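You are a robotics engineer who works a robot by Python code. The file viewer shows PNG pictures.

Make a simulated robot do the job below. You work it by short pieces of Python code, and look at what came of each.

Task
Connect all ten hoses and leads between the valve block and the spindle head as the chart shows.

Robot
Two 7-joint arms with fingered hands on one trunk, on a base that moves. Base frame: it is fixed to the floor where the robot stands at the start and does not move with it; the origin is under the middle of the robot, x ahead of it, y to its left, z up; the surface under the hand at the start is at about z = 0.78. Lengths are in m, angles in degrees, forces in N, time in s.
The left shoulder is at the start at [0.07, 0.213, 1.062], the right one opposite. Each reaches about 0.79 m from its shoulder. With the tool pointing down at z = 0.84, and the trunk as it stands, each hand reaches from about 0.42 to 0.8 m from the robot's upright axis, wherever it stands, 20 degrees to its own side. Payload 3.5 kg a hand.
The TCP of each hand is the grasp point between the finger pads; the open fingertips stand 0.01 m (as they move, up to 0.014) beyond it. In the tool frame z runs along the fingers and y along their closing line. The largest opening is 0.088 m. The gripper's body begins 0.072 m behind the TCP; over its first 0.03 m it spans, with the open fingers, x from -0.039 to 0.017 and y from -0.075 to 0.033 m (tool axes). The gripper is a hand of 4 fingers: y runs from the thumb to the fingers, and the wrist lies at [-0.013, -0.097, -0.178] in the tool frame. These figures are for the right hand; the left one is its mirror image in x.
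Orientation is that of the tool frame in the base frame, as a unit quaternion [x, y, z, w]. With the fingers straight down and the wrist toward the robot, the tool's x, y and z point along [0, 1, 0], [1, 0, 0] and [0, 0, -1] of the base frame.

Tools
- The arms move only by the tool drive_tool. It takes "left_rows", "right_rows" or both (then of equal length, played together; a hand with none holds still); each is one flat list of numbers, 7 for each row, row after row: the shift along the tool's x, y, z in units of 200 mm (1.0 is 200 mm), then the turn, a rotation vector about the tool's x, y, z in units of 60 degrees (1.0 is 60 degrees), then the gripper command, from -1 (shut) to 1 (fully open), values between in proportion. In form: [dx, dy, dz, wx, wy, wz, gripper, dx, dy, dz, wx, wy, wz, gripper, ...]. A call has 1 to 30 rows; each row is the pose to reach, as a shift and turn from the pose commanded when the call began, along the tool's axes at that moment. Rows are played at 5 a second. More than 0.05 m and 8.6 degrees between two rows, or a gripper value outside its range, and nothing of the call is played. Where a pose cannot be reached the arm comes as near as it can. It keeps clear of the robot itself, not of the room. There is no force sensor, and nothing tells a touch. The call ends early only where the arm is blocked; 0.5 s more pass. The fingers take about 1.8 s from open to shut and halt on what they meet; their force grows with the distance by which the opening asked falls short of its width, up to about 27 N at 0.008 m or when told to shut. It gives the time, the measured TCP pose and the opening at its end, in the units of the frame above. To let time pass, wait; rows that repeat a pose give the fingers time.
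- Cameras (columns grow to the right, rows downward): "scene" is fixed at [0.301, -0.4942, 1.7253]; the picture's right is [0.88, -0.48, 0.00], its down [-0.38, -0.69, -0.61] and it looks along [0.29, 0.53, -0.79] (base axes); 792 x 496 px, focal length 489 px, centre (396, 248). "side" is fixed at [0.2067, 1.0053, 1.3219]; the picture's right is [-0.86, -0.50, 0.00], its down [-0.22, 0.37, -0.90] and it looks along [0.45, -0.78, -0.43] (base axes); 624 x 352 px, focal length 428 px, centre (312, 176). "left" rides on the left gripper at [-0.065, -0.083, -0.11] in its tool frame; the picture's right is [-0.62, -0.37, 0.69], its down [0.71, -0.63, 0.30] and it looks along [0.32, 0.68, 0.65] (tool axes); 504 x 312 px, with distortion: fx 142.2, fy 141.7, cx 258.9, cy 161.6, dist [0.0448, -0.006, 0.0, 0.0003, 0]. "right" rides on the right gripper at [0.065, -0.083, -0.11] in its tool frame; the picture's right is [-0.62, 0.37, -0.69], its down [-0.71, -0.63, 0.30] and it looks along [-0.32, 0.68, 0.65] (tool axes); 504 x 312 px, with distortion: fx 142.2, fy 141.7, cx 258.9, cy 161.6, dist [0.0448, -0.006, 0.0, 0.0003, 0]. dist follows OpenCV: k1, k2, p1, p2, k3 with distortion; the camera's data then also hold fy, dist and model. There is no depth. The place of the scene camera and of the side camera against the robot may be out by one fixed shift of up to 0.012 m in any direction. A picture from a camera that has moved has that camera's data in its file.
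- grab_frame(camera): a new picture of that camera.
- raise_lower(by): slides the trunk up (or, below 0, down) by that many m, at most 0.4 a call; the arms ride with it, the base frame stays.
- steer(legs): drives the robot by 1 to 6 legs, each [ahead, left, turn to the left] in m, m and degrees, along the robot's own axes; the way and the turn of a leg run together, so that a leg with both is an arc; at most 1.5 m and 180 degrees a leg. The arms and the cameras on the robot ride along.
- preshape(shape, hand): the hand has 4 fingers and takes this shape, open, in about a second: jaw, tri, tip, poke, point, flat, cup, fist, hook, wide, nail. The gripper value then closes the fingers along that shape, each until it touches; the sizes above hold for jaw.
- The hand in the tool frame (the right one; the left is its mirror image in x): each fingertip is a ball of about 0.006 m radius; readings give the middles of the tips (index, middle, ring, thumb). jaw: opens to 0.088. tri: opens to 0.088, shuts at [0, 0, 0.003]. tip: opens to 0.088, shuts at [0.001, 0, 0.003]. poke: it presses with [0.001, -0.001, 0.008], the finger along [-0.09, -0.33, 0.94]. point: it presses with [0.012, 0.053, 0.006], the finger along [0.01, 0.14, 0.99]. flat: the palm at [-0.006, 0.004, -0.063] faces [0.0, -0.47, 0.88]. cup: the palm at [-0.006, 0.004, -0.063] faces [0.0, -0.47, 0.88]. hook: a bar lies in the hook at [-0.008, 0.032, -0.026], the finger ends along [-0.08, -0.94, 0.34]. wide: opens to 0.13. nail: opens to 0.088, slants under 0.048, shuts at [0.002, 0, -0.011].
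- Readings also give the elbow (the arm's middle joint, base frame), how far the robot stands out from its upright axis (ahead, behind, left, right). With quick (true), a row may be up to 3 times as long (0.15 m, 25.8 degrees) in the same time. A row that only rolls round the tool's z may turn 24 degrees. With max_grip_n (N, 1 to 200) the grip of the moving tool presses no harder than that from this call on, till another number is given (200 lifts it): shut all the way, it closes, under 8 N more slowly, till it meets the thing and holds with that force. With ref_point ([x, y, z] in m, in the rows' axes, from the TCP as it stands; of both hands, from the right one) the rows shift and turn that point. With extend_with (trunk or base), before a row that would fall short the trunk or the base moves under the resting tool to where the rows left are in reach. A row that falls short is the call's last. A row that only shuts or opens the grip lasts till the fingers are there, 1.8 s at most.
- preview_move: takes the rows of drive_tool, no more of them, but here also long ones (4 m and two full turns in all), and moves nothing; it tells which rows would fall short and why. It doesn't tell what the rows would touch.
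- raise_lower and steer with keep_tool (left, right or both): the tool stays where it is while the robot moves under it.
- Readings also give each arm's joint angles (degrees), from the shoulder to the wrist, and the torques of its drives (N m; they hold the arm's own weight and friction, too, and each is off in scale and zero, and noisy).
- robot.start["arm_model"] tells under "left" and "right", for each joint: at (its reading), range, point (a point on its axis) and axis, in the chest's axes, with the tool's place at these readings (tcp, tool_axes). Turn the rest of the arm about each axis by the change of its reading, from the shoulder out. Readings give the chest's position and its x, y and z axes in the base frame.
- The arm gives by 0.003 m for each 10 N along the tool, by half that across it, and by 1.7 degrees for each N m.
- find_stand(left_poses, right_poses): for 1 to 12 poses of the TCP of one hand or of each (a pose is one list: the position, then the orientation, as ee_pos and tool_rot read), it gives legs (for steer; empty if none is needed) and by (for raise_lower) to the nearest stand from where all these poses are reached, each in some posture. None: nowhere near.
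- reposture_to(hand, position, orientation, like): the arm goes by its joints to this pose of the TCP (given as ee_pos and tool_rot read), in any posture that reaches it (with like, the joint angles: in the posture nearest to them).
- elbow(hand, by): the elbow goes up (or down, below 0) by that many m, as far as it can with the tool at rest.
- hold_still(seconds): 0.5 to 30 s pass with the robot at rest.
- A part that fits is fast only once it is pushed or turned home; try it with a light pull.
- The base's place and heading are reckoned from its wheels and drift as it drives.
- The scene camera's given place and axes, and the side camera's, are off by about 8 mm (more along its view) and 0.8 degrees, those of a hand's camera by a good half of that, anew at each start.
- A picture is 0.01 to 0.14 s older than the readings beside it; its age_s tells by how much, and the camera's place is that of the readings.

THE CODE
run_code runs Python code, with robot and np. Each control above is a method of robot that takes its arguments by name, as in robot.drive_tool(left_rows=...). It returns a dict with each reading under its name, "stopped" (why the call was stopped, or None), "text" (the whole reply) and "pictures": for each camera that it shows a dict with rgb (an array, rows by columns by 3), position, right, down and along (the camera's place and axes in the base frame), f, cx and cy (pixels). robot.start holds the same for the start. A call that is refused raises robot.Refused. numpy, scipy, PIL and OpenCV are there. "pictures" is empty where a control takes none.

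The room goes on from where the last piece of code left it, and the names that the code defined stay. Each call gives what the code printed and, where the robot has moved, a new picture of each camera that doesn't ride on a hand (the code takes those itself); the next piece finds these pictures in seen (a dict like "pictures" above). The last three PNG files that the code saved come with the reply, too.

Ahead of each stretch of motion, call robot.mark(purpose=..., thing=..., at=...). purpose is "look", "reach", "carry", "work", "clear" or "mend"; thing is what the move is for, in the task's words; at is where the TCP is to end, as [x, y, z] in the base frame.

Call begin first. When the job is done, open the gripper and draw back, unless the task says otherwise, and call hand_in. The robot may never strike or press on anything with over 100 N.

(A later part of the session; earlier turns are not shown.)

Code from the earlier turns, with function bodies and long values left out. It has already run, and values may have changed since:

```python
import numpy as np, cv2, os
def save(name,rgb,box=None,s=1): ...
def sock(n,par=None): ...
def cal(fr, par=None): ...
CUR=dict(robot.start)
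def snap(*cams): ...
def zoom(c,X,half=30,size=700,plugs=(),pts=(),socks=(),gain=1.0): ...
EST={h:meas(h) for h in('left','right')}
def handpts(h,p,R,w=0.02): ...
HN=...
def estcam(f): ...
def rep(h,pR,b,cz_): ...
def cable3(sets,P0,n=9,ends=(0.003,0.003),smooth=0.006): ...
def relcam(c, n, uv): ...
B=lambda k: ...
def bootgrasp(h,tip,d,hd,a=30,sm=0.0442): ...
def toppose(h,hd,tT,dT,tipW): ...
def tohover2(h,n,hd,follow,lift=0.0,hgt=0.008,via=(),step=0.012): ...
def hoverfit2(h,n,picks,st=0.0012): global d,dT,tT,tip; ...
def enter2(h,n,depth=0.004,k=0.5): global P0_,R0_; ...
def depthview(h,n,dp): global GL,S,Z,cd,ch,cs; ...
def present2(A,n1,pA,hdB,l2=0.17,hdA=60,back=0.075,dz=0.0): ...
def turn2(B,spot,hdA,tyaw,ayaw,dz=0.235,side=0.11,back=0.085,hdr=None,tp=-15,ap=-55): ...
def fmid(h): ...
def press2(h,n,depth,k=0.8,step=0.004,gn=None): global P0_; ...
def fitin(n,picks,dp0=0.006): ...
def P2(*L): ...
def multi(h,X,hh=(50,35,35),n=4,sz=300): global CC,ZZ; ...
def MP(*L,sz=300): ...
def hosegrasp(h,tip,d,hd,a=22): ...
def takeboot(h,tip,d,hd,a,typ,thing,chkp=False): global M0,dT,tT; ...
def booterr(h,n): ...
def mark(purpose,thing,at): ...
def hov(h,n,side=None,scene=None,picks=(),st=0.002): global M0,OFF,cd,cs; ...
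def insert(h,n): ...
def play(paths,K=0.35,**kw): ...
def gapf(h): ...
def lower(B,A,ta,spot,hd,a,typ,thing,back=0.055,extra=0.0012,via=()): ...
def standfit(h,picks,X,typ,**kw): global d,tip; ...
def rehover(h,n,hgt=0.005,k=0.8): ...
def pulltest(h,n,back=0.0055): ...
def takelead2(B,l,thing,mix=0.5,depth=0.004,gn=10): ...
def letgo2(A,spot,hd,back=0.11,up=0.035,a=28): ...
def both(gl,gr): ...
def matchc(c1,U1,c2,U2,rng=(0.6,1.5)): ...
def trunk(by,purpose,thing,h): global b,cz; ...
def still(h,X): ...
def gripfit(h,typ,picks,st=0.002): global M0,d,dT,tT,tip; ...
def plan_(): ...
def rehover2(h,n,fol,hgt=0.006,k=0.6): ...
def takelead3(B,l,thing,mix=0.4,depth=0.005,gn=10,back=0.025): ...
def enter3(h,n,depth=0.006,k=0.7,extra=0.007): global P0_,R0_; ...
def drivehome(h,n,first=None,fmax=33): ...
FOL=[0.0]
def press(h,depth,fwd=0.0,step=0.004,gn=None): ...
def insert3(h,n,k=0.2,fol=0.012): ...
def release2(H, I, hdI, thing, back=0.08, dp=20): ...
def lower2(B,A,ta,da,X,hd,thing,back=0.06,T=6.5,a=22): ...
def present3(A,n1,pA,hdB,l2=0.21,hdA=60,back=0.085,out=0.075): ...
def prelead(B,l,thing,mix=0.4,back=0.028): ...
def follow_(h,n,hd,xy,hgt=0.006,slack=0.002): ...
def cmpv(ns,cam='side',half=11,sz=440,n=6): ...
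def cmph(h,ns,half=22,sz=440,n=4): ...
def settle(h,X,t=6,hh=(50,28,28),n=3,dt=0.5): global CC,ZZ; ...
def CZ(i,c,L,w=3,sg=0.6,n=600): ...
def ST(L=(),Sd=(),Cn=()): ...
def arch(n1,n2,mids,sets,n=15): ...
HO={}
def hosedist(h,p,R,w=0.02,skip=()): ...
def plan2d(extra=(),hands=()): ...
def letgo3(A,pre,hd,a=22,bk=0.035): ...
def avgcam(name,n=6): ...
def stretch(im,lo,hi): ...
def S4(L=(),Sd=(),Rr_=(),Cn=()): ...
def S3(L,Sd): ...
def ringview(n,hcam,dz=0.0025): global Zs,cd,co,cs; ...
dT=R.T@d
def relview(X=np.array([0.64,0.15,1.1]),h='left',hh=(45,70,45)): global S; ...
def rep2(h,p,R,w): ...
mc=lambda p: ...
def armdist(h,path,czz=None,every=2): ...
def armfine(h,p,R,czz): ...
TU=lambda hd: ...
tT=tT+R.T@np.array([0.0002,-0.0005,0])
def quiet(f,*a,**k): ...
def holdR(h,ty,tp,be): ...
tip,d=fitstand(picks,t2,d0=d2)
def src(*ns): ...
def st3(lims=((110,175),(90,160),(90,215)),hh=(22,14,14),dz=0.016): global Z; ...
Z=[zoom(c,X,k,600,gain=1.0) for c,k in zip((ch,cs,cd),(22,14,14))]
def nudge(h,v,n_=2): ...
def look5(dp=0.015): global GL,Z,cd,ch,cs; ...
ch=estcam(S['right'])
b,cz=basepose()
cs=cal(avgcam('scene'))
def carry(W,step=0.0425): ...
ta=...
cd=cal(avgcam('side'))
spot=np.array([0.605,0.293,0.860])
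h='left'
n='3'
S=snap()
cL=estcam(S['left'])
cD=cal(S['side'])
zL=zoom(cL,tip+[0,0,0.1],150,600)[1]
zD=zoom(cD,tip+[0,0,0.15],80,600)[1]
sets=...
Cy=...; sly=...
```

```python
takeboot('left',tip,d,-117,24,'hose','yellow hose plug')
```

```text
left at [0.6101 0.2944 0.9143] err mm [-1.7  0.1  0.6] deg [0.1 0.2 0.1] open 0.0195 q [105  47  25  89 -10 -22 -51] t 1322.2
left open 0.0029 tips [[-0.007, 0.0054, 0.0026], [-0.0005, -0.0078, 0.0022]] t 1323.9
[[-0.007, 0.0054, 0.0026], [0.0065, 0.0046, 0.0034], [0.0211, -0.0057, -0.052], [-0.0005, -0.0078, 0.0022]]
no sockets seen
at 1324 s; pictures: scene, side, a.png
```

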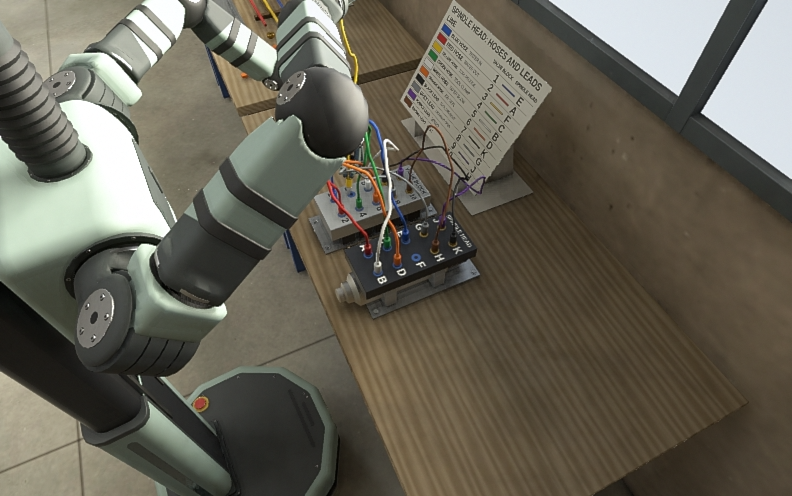

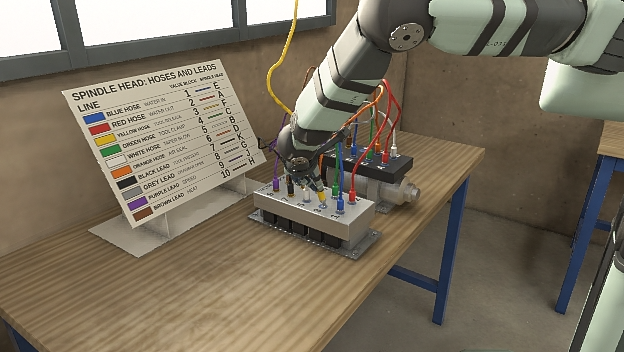

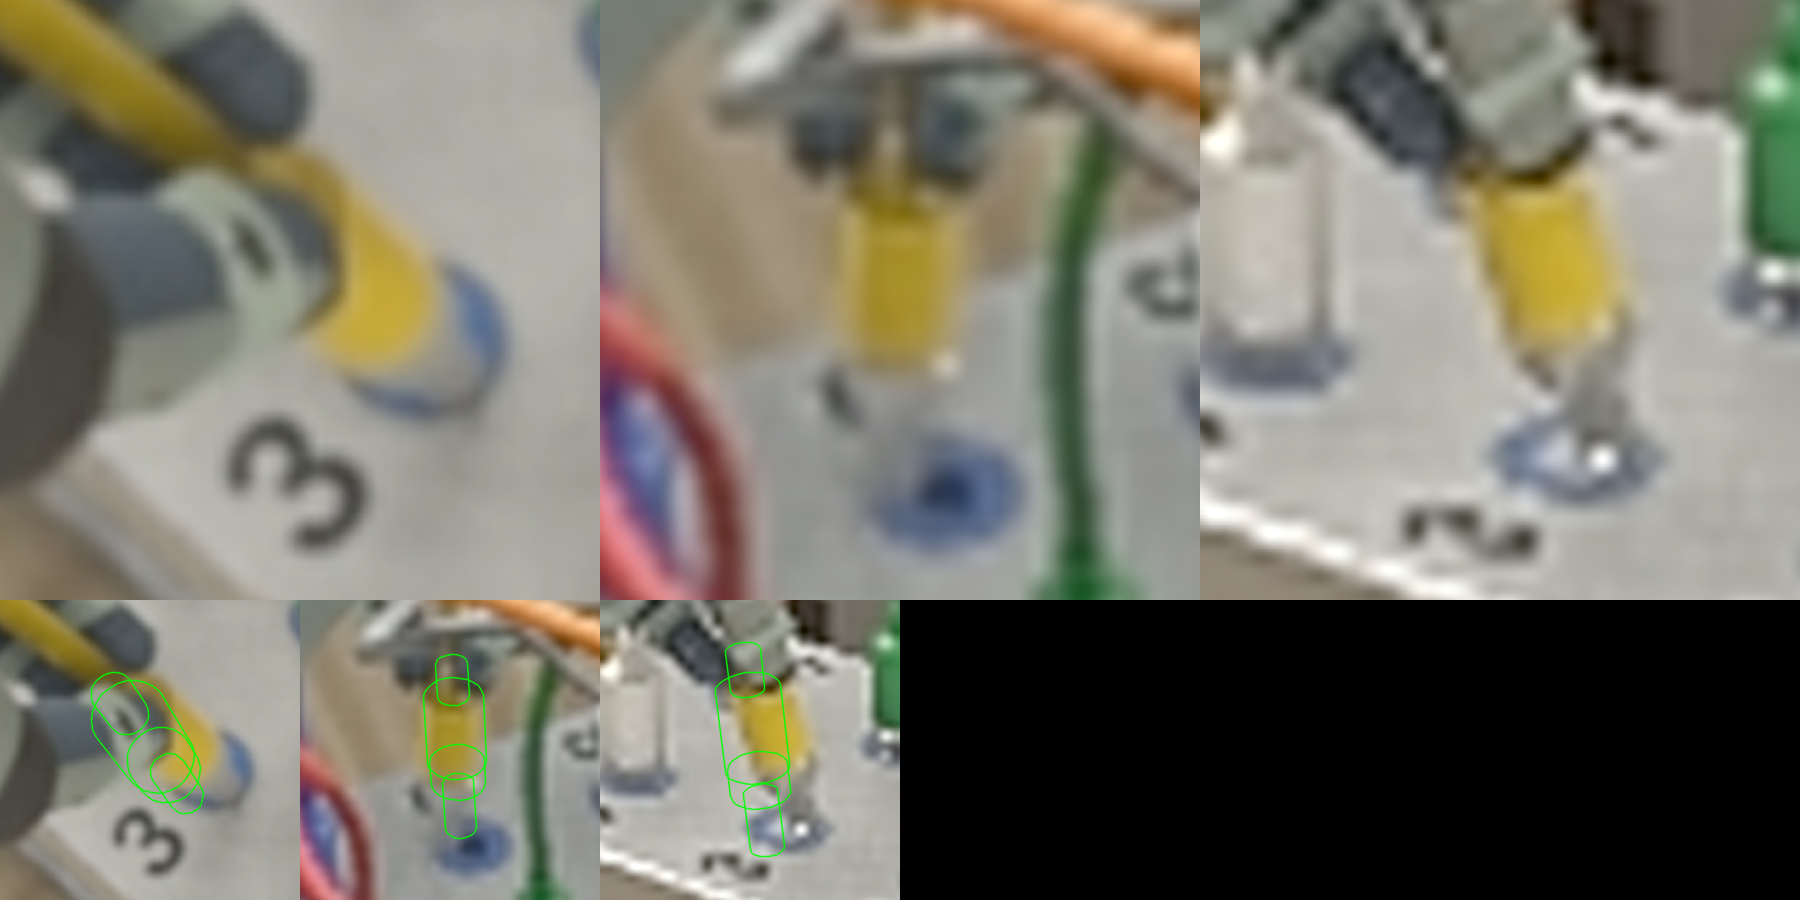

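```python
t_old,d_old=tip.copy(),d.copy()
gripfit('left','hose',[(0,0.022,372,302,0.8),(0,0.0,452,372,1.0),(0,'s',330,165,0.6),(0,'s',415,240,0.6),(1,0.022,900,325,0.6),(1,0.043,902,205,0.7),(1,0.0,897,440,1.2),(2,0.022,1568,316,0.5),(2,0.0,1608,432,0.7),(2,'s',1465,200,0.4),(2,'s',1498,320,0.4),(2,'s',1598,170,0.4),(2,'s',1628,280,0.4)],st=0.004)
p,R=EST[h]; print(tip,d,np.degrees(np.arccos(-d[2])))
Ft=p+np.array(CUR['left_fingertips'])@R.T
for f_ in Ft[[0,1,3]]: s_=(tip-f_)@d; print('s %.4f'%s_,'radial',((f_-(tip-s_*d))*1000).round(1),np.linalg.norm(f_-(tip-s_*d)).round(4))
save('a.png',np.hstack([zoom(c,tip-0.025*d,k,600,gain=1.4,plugs=[(tip,d,'hose')],pts=Ft[[0,1,3]],socks=['3'])[0] for c,k in zip((ch,cs,cd),(26,16,16))]))
```

```text
res [-0.2 -0.1  0.4  0.  -0.3 -0.3 -0.4 -0.5 -0.6  0.2 -0.8  0.8 -1.  -1.2 -0.2  1.9 -0.3 -1.   0.2  1.9 -0.   0.5  0.7  0.3] sd mm [0.9 0.9 0.8] deg [2.  1.4] d [-0.173 -0.212 -0.962]
tipT [12.  -3.3 51.7] [ 0.27 -0.03  0.96]
[0.6    0.2819 0.8634] [-0.1727 -0.2124 -0.9618] 15.888188267360201
s 0.0526 radial [ 4.2 -7.7  1. ] 0.0089
s 0.0482 radial [ 9.1  3.6 -2.4] 0.0101
s 0.0508 radial [-4.7  3.8  0. ] 0.0061
at 1324 s; pictures: a.png
```

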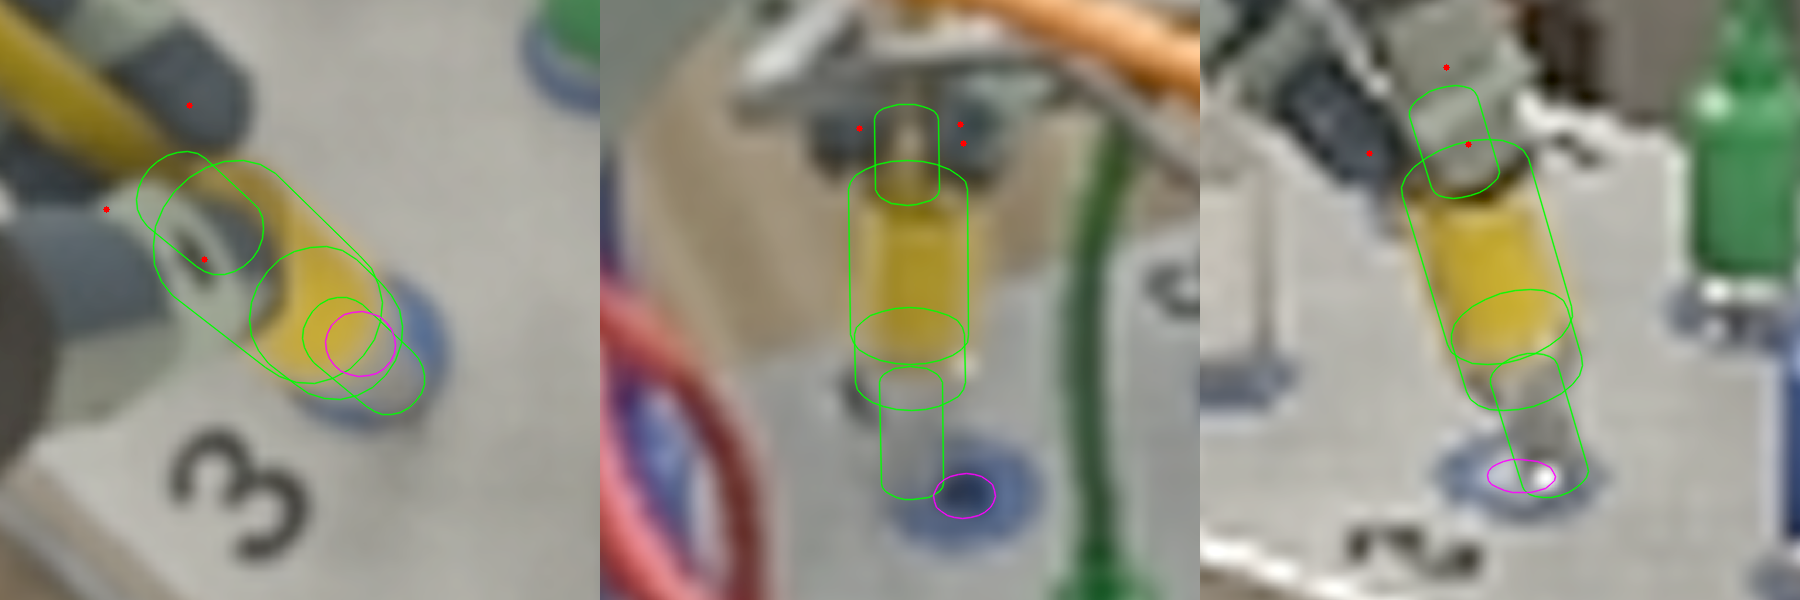

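```python
HO['white']=np.array([sock('5')+[0,0,0.04],[0.651,0.275,0.94],[0.655,0.262,0.98],[0.668,0.225,1.015],[0.68,0.19,1.035],[0.645,0.15,1.08],[0.61,0.10,1.07],[0.565,0.04,1.0],sock('B')+[0,0,0.04]])
from scipy.interpolate import CubicSpline
HO['white']=CubicSpline(np.linspace(0,1,9),HO['white'])(np.linspace(0,1,300))
for hd_ in (-110,-117,-124):
    pH_,RH_=toppose(h,hd_,tT,dT,sock('3')+[0,0,-0.02]); print(hd_,rep(h,(pH_,RH_),b,cz),rep2(h,pH_,RH_,0.003),hosedist(h,pH_,RH_,0.003)[:3])
fol=follow_(h,n,-119,np.array([-0.022,-0.032]),hgt=0.005,slack=0.0); print(fol)
```

```text
-110 m41 0.001 idx2/5 [(0.01, 'idx1', '5'), (0.015, 'th1', '1'), (0.017, 'ringA', '5')] [(0.003, 'white', 'idx2'), (0.016, 'blue', 'th1'), (0.03, 'orange', 'idx2')]
-117 m44 0.006 idx2/5 [(0.013, 'ringA', '5'), (0.013, 'idx1', '5'), (0.017, 'th1', '1')] [(0.007, 'white', 'idx2'), (0.018, 'blue', 'th1'), (0.027, 'orange', 'idx2')]
-124 m48 0.003 ringA/5 [(0.009, 'ringA', '5'), (0.016, 'idx1', '5'), (0.017, 'mid', '5')] [(0.005, 'white', 'ringA'), (0.021, 'blue', 'th1'), (0.024, 'orange', 'idx2')]
chord 0.459 holder [0.625 0.289 1.377] L m42 e0.000 R m29 e0.000 gap 0.229 fa1/th1 m42 0.009 ringA/5
[-0.022 -0.032  0.006]
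at 1324 s; pictures: none, as the robot has not moved
```

```python
tohover2(h,n,-117,fol-[0,0,0.002],hgt=0.005,step=0.010)
```

```text
left at [0.6091 0.2805 0.9185] err mm [ 0.4  0.  -0. ] deg [-0.1 -0.1  0.3] open 0.0031 q [112  45  22 103  -4   0 -60] t 1325.6
right at [0.6245 0.2896 1.3752] err mm [-0.4  0.3 -0.2] deg [-0.1  0.1  0. ] open 0.0 q [127   7  76  98  20  36  46] t 1325.6
loc left ['F'] shift mm [0.7 0.2 0.2] deg [-0.   -0.02  0.03] rms px 0.03
[[-0.0082, 0.0044, 0.0031], [0.0082, 0.0044, 0.0029], [0.0204, -0.0049, -0.0513], [-0.0005, -0.0078, 0.0022]]
at 1326 s; pictures: scene, side, a.png
```

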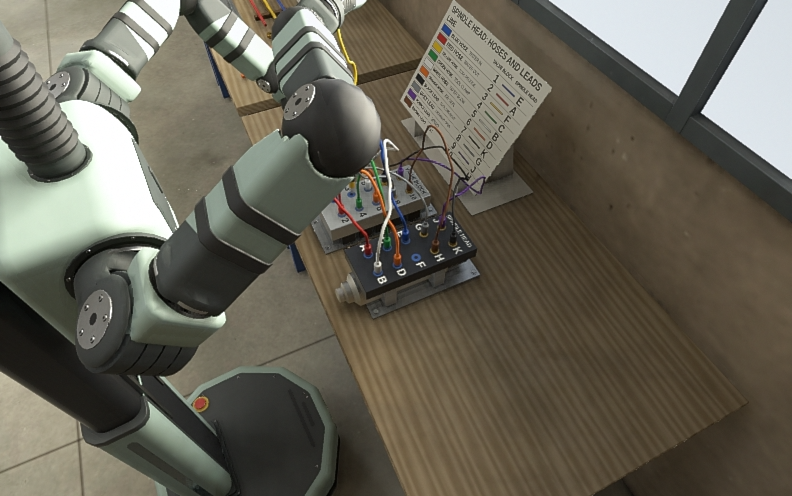

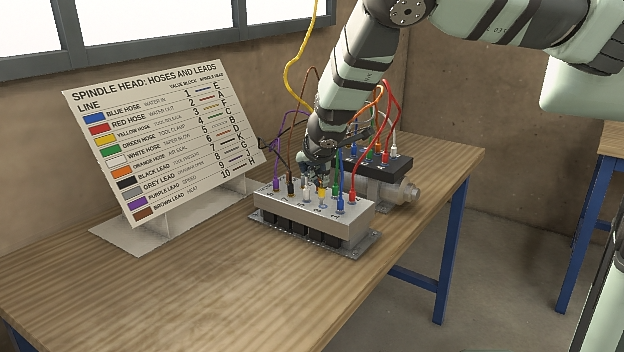

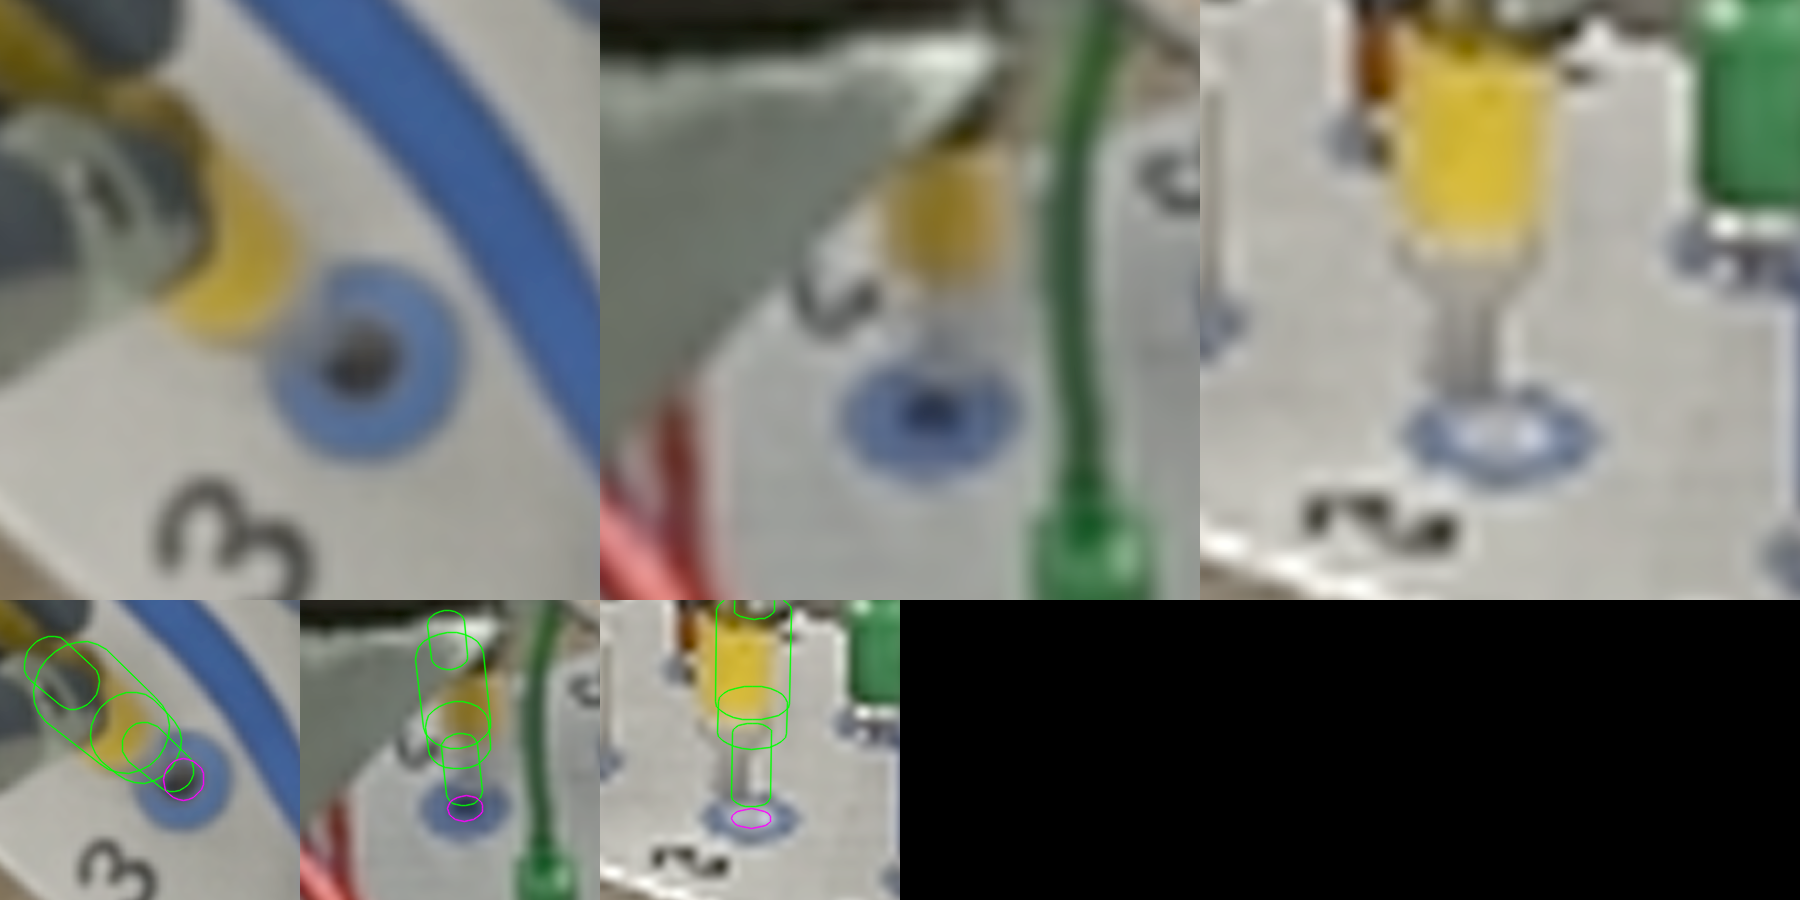

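```python
ch=relcam(ch,n,Z[0][1]((364,361)))
hov('left','3',side=(1501,436),scene=(930,415),picks=[(0,0.022,222,262,0.8),(0,0.0,292,335,1.2),(0,'s',190,105,0.6),(0,'s',275,195,0.6),(2,0.0,1464,382,0.6),(2,0.022,1468,215,0.6),(2,'s',1398,70,0.4),(2,'s',1394,200,0.4),(2,'s',1553,70,0.4),(2,'s',1545,200,0.4),(1,0.022,945,248,0.6),(1,0.0,944,362,0.8)],st=0.003)
print(d,np.degrees(np.arccos(-d[2])))
```

```text
res [ 0.6  0.2 -0.3  0.  -0.2 -0.3  0.7  0.1  0.1 -0.1 -0.4  1.   0.1 -0.7  0.6  0.2  0.2  0.2 -0.6 -1.   0.8  0.4] sd mm [0.9 0.9 0.8] deg [2.1 1.4] d [ 0.038  0.01  -0.999]
offset mm [4.4 1.2 4.2] tipT [14.7 -0.6 52. ] dT [ 0.29 -0.    0.96]
[ 0.0376  0.01   -0.9992] 2.2298810342336797
at 1326 s; pictures: a.png, c.png
```

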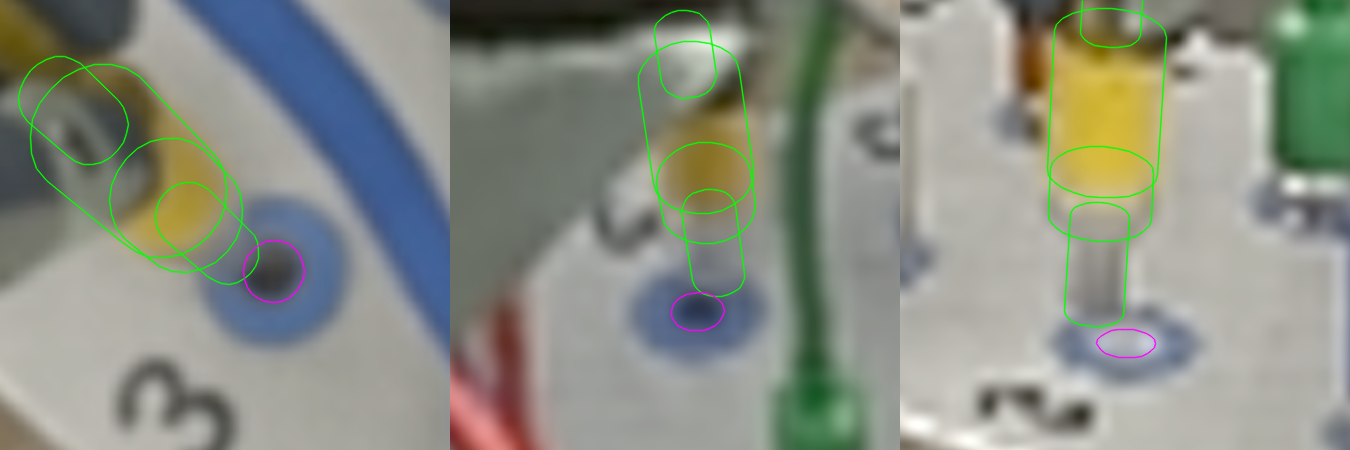

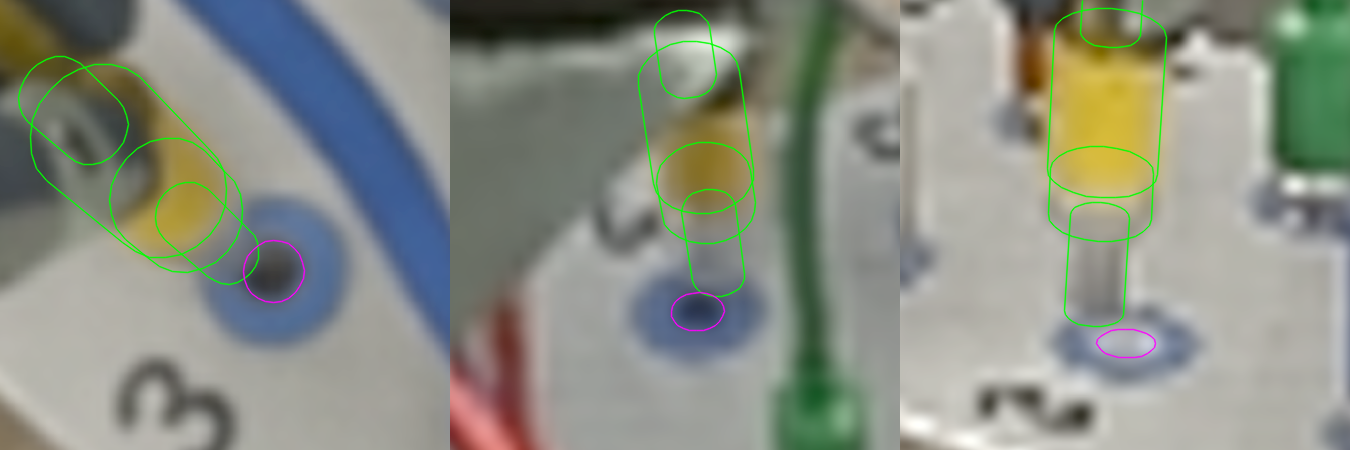

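```python
p,R=EST[h]; sh=sock(n)+[0,0,.003]-(p+R@tT); rehover2(h,n,sh,hgt=0.003,k=0)
```

```text
left at [0.6031 0.2789 0.9171] err mm [-1.9 -0.5 -0.3] deg [-0.1 -0.1  0.1] open 0.0031 q [112  46  22 104  -4   0 -60] t 1326.4
right at [0.6179 0.2875 1.3734] err mm [-2.4 -0.7 -0.8] deg [ 0.1  0.1 -0.1] open 0.0 q [127   7  77  99  20  37  46] t 1326.4
loc left ['F'] shift mm [0.3 0.  0.2] deg [-0.01 -0.01  0.01] rms px 0.02
[[-0.0082, 0.0044, 0.0031], [0.0082, 0.0044, 0.0029], [0.0204, -0.0049, -0.0513], [-0.0005, -0.0078, 0.0022]]
at 1326 s; pictures: scene, side, a.png
```

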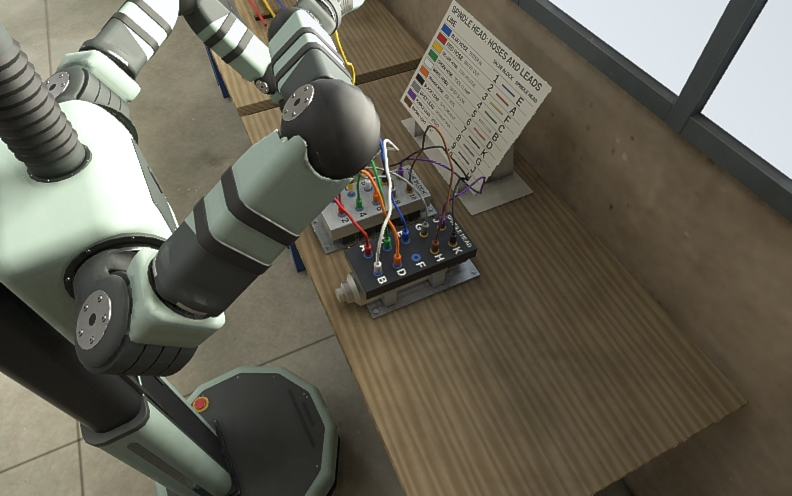

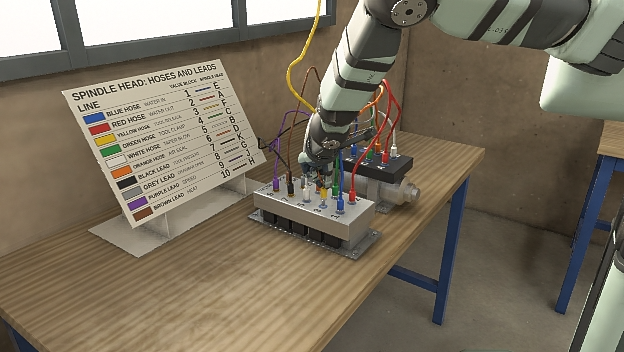

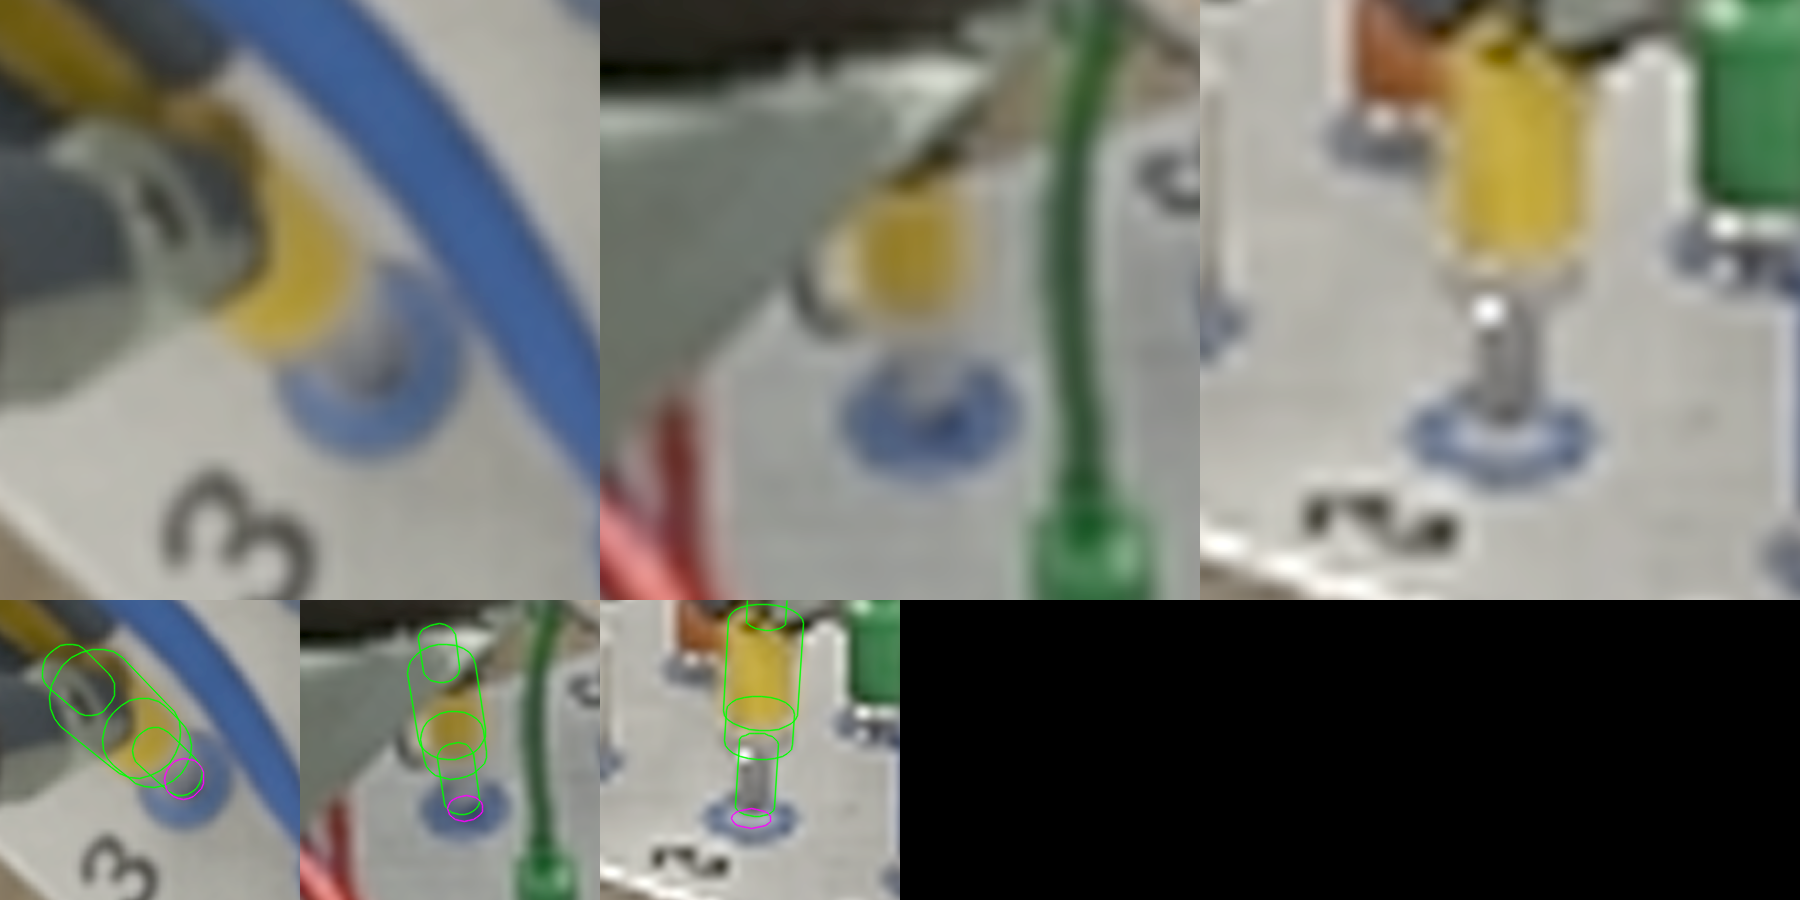

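```python
ch=relcam(ch,n,Z[0][1]((370,360)))
hov('left','3',side=(1501,436),scene=(930,417),picks=[(0,0.022,280,276,0.8),(0,0.0,355,350,1.0),(0,'s',245,118,0.6),(0,'s',335,215,0.6),(2,0.0,1505,405,0.6),(2,0.022,1512,232,0.6),(2,'s',1443,90,0.4),(2,'s',1437,220,0.4),(2,'s',1597,90,0.4),(2,'s',1590,220,0.4),(1,0.022,910,278,0.6),(1,0.0,922,392,0.7)],st=0.003)
print(d,np.degrees(np.arccos(-d[2])))
if np.linalg.norm((tip-sock(n))[:2])<0.0025: enter3(h,n,k=0,extra=0,depth=0.0055); print(booterr(h,n)*1000)
```

```text
res [ 0.1  0.  -0.1  0.  -0.4 -0.2  0.3  0.2  0.1 -0.1 -0.3  0.7  0.1 -0.5  0.5  0.3  0.1  0.3 -0.2 -0.8  0.4  0.6] sd mm [0.8 0.8 0.8] deg [1.9 1.4] d [ 0.038  0.014 -0.999]
offset mm [-0.   0.1  2.6] tipT [15.2 -0.4 52.3] dT [ 0.3  -0.    0.96]
[ 0.0377  0.014  -0.9992] 2.306408012345797
left at [0.6045 0.2801 0.9107] err mm [-0.1  0.8  1.3] deg [-0.  -0.1  0.1] open 0.0032 q [110  45  22 103  -5   1 -60] t 1327.3
right at [0.6184 0.2867 1.3652] err mm [-1.1 -1.2 -0.5] deg [-0.1 -0.   0.1] open 0.0 q [127   7  76 100  19  38  46] t 1327.3
force [-0.2 -0.4 -2. ] [[-8.2, 4.4, 3.1], [8.2, 4.4, 2.9], [-0.5, -7.8, 2.2]]
loc left ['F'] shift mm [ 0.4 -0.3  1.7] deg [-0.05 -0.03  0.01] rms px 0.05
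[-0.6412  0.4887 -3.8901]
at 1327 s; pictures: scene, side, c.png, a.png
```

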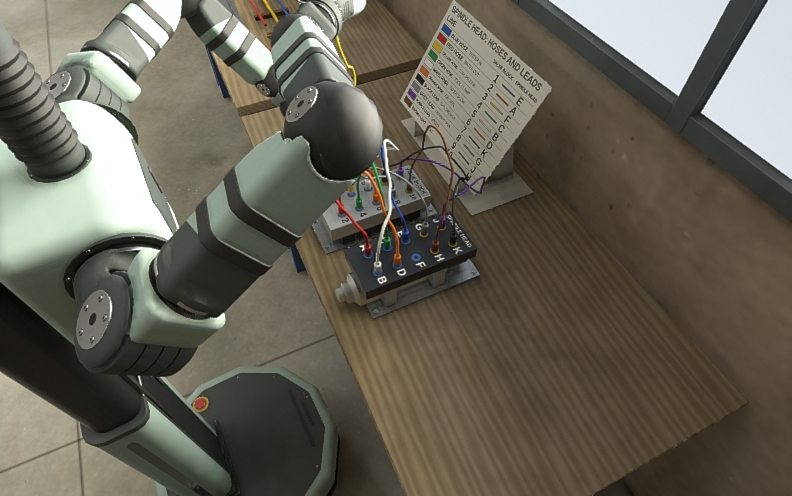

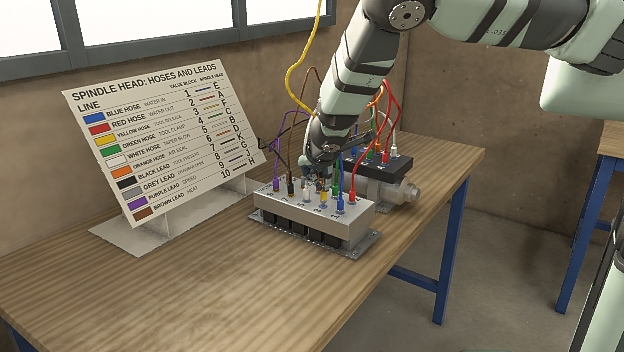

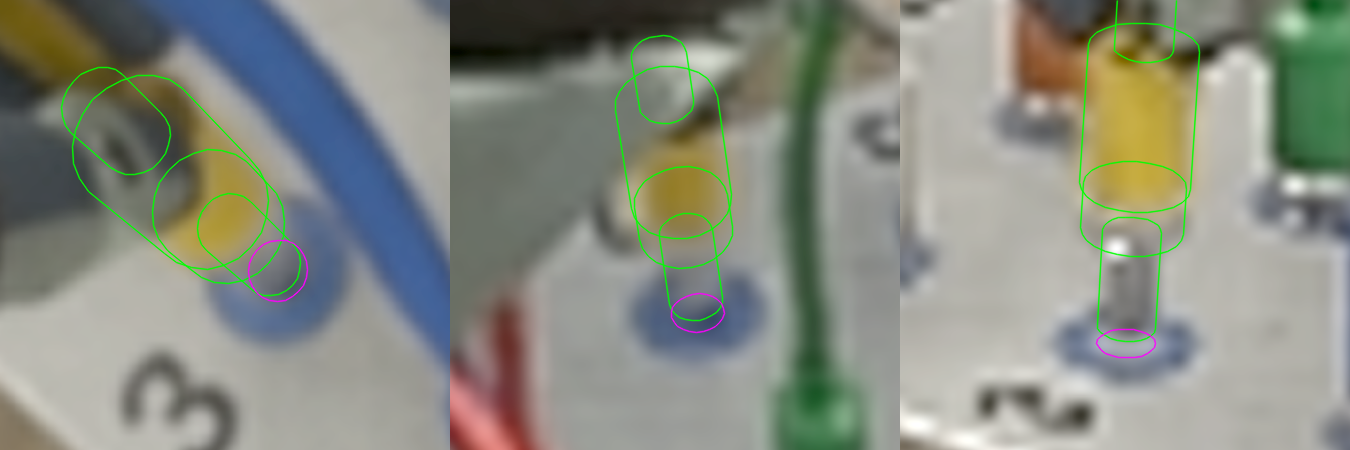

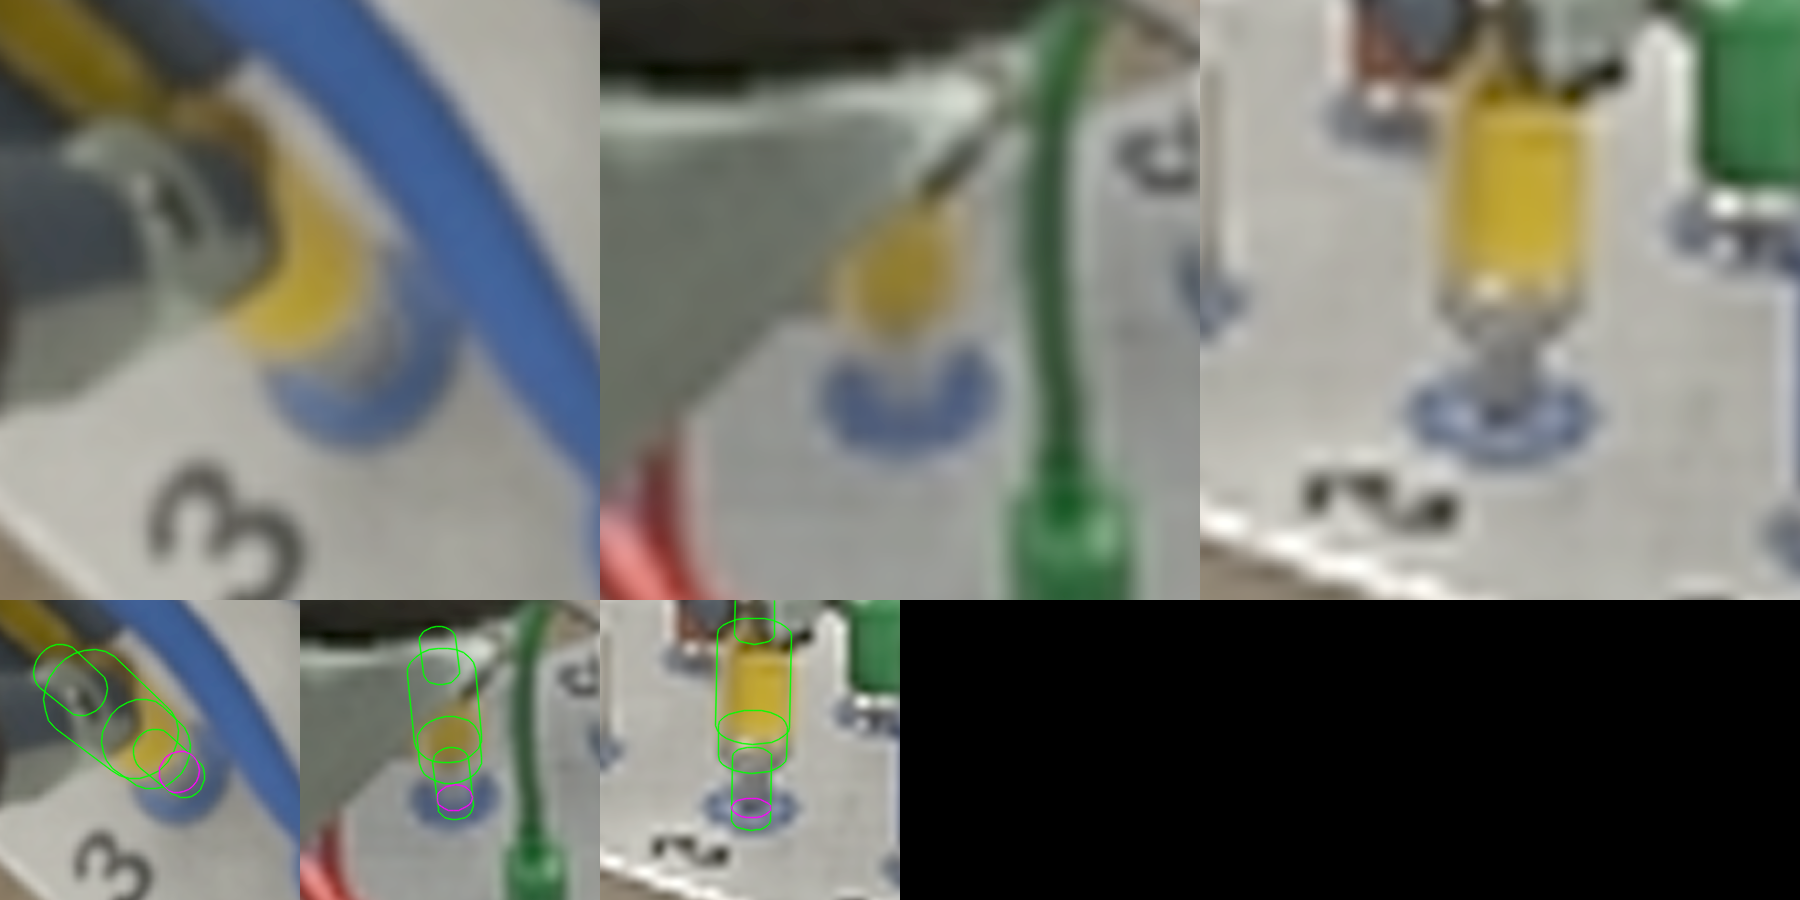

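```python
FOL[0]=0.010; F,e=press2(h,n,0.019,step=0.005); look5()
```

```text
cmd 19 force [-2.2 -1.3 -9.8] depth [-2.2  0.5 11.6] open 0.0025 [[-8.2, 4.4, 3.1], [7.7, 4.3, 1.8], [-0.1, -8.9, 2.2]] t 1329.1
   boot off / tip depth mm [  1.8  -0.9 -11.1]
loc left ['F'] shift mm [ 0.4 -0.   0.5] deg [-0.02 -0.02  0.02] rms px 0.03
at 1329 s; pictures: scene, side, a.png
```

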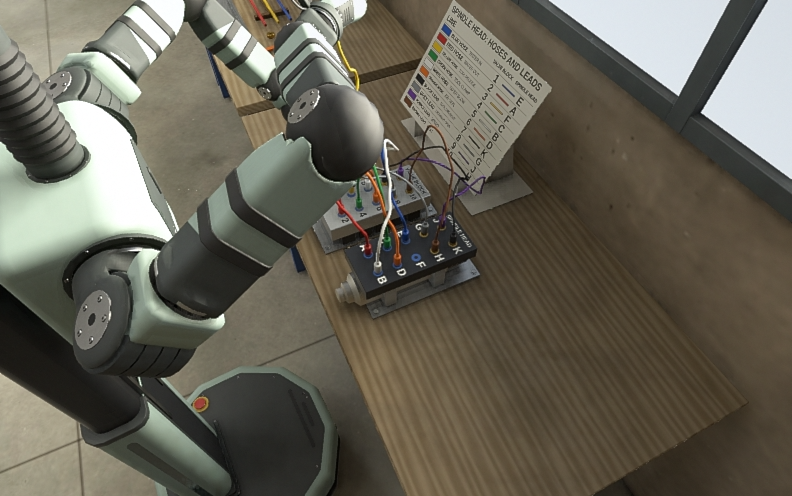

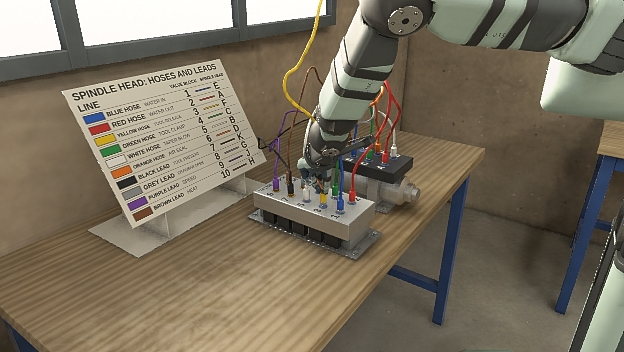

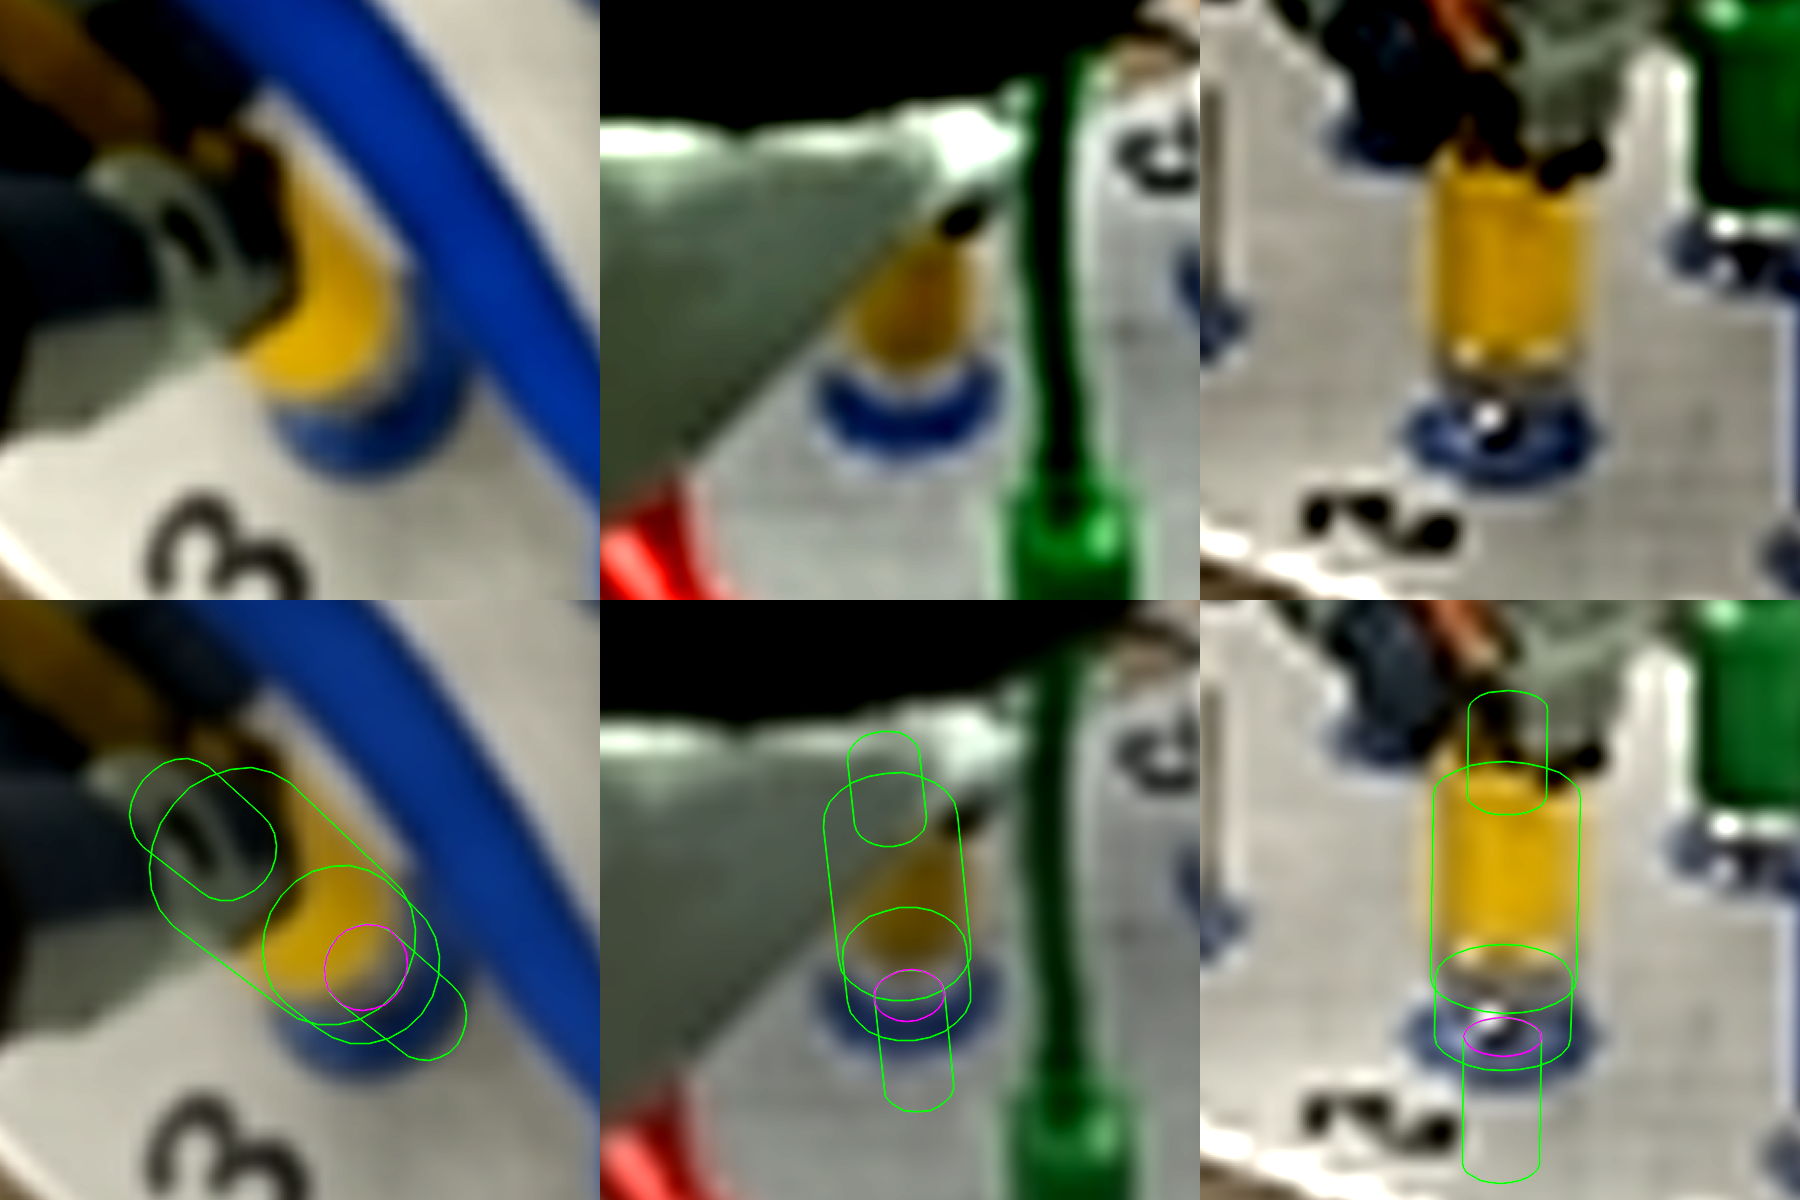

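```python
F,e=press2(h,n,0.028,step=0.005); look5()
```

```text
cmd 28 force [ -4.3  -1.7 -12.8] depth [-3.1  1.5 17.8] open 0.0042 [[-7.0, 3.7, 3.2], [8.0, 3.6, 0.9], [-0.1, -8.9, 2.2]] t 1330.1
   boot off / tip depth mm [  1.1  -0.7 -17.2]
loc left ['F'] shift mm [0.2 0.1 0.1] deg [-0.   -0.01  0.01] rms px 0.01
at 1330 s; pictures: scene, side, a.png
```

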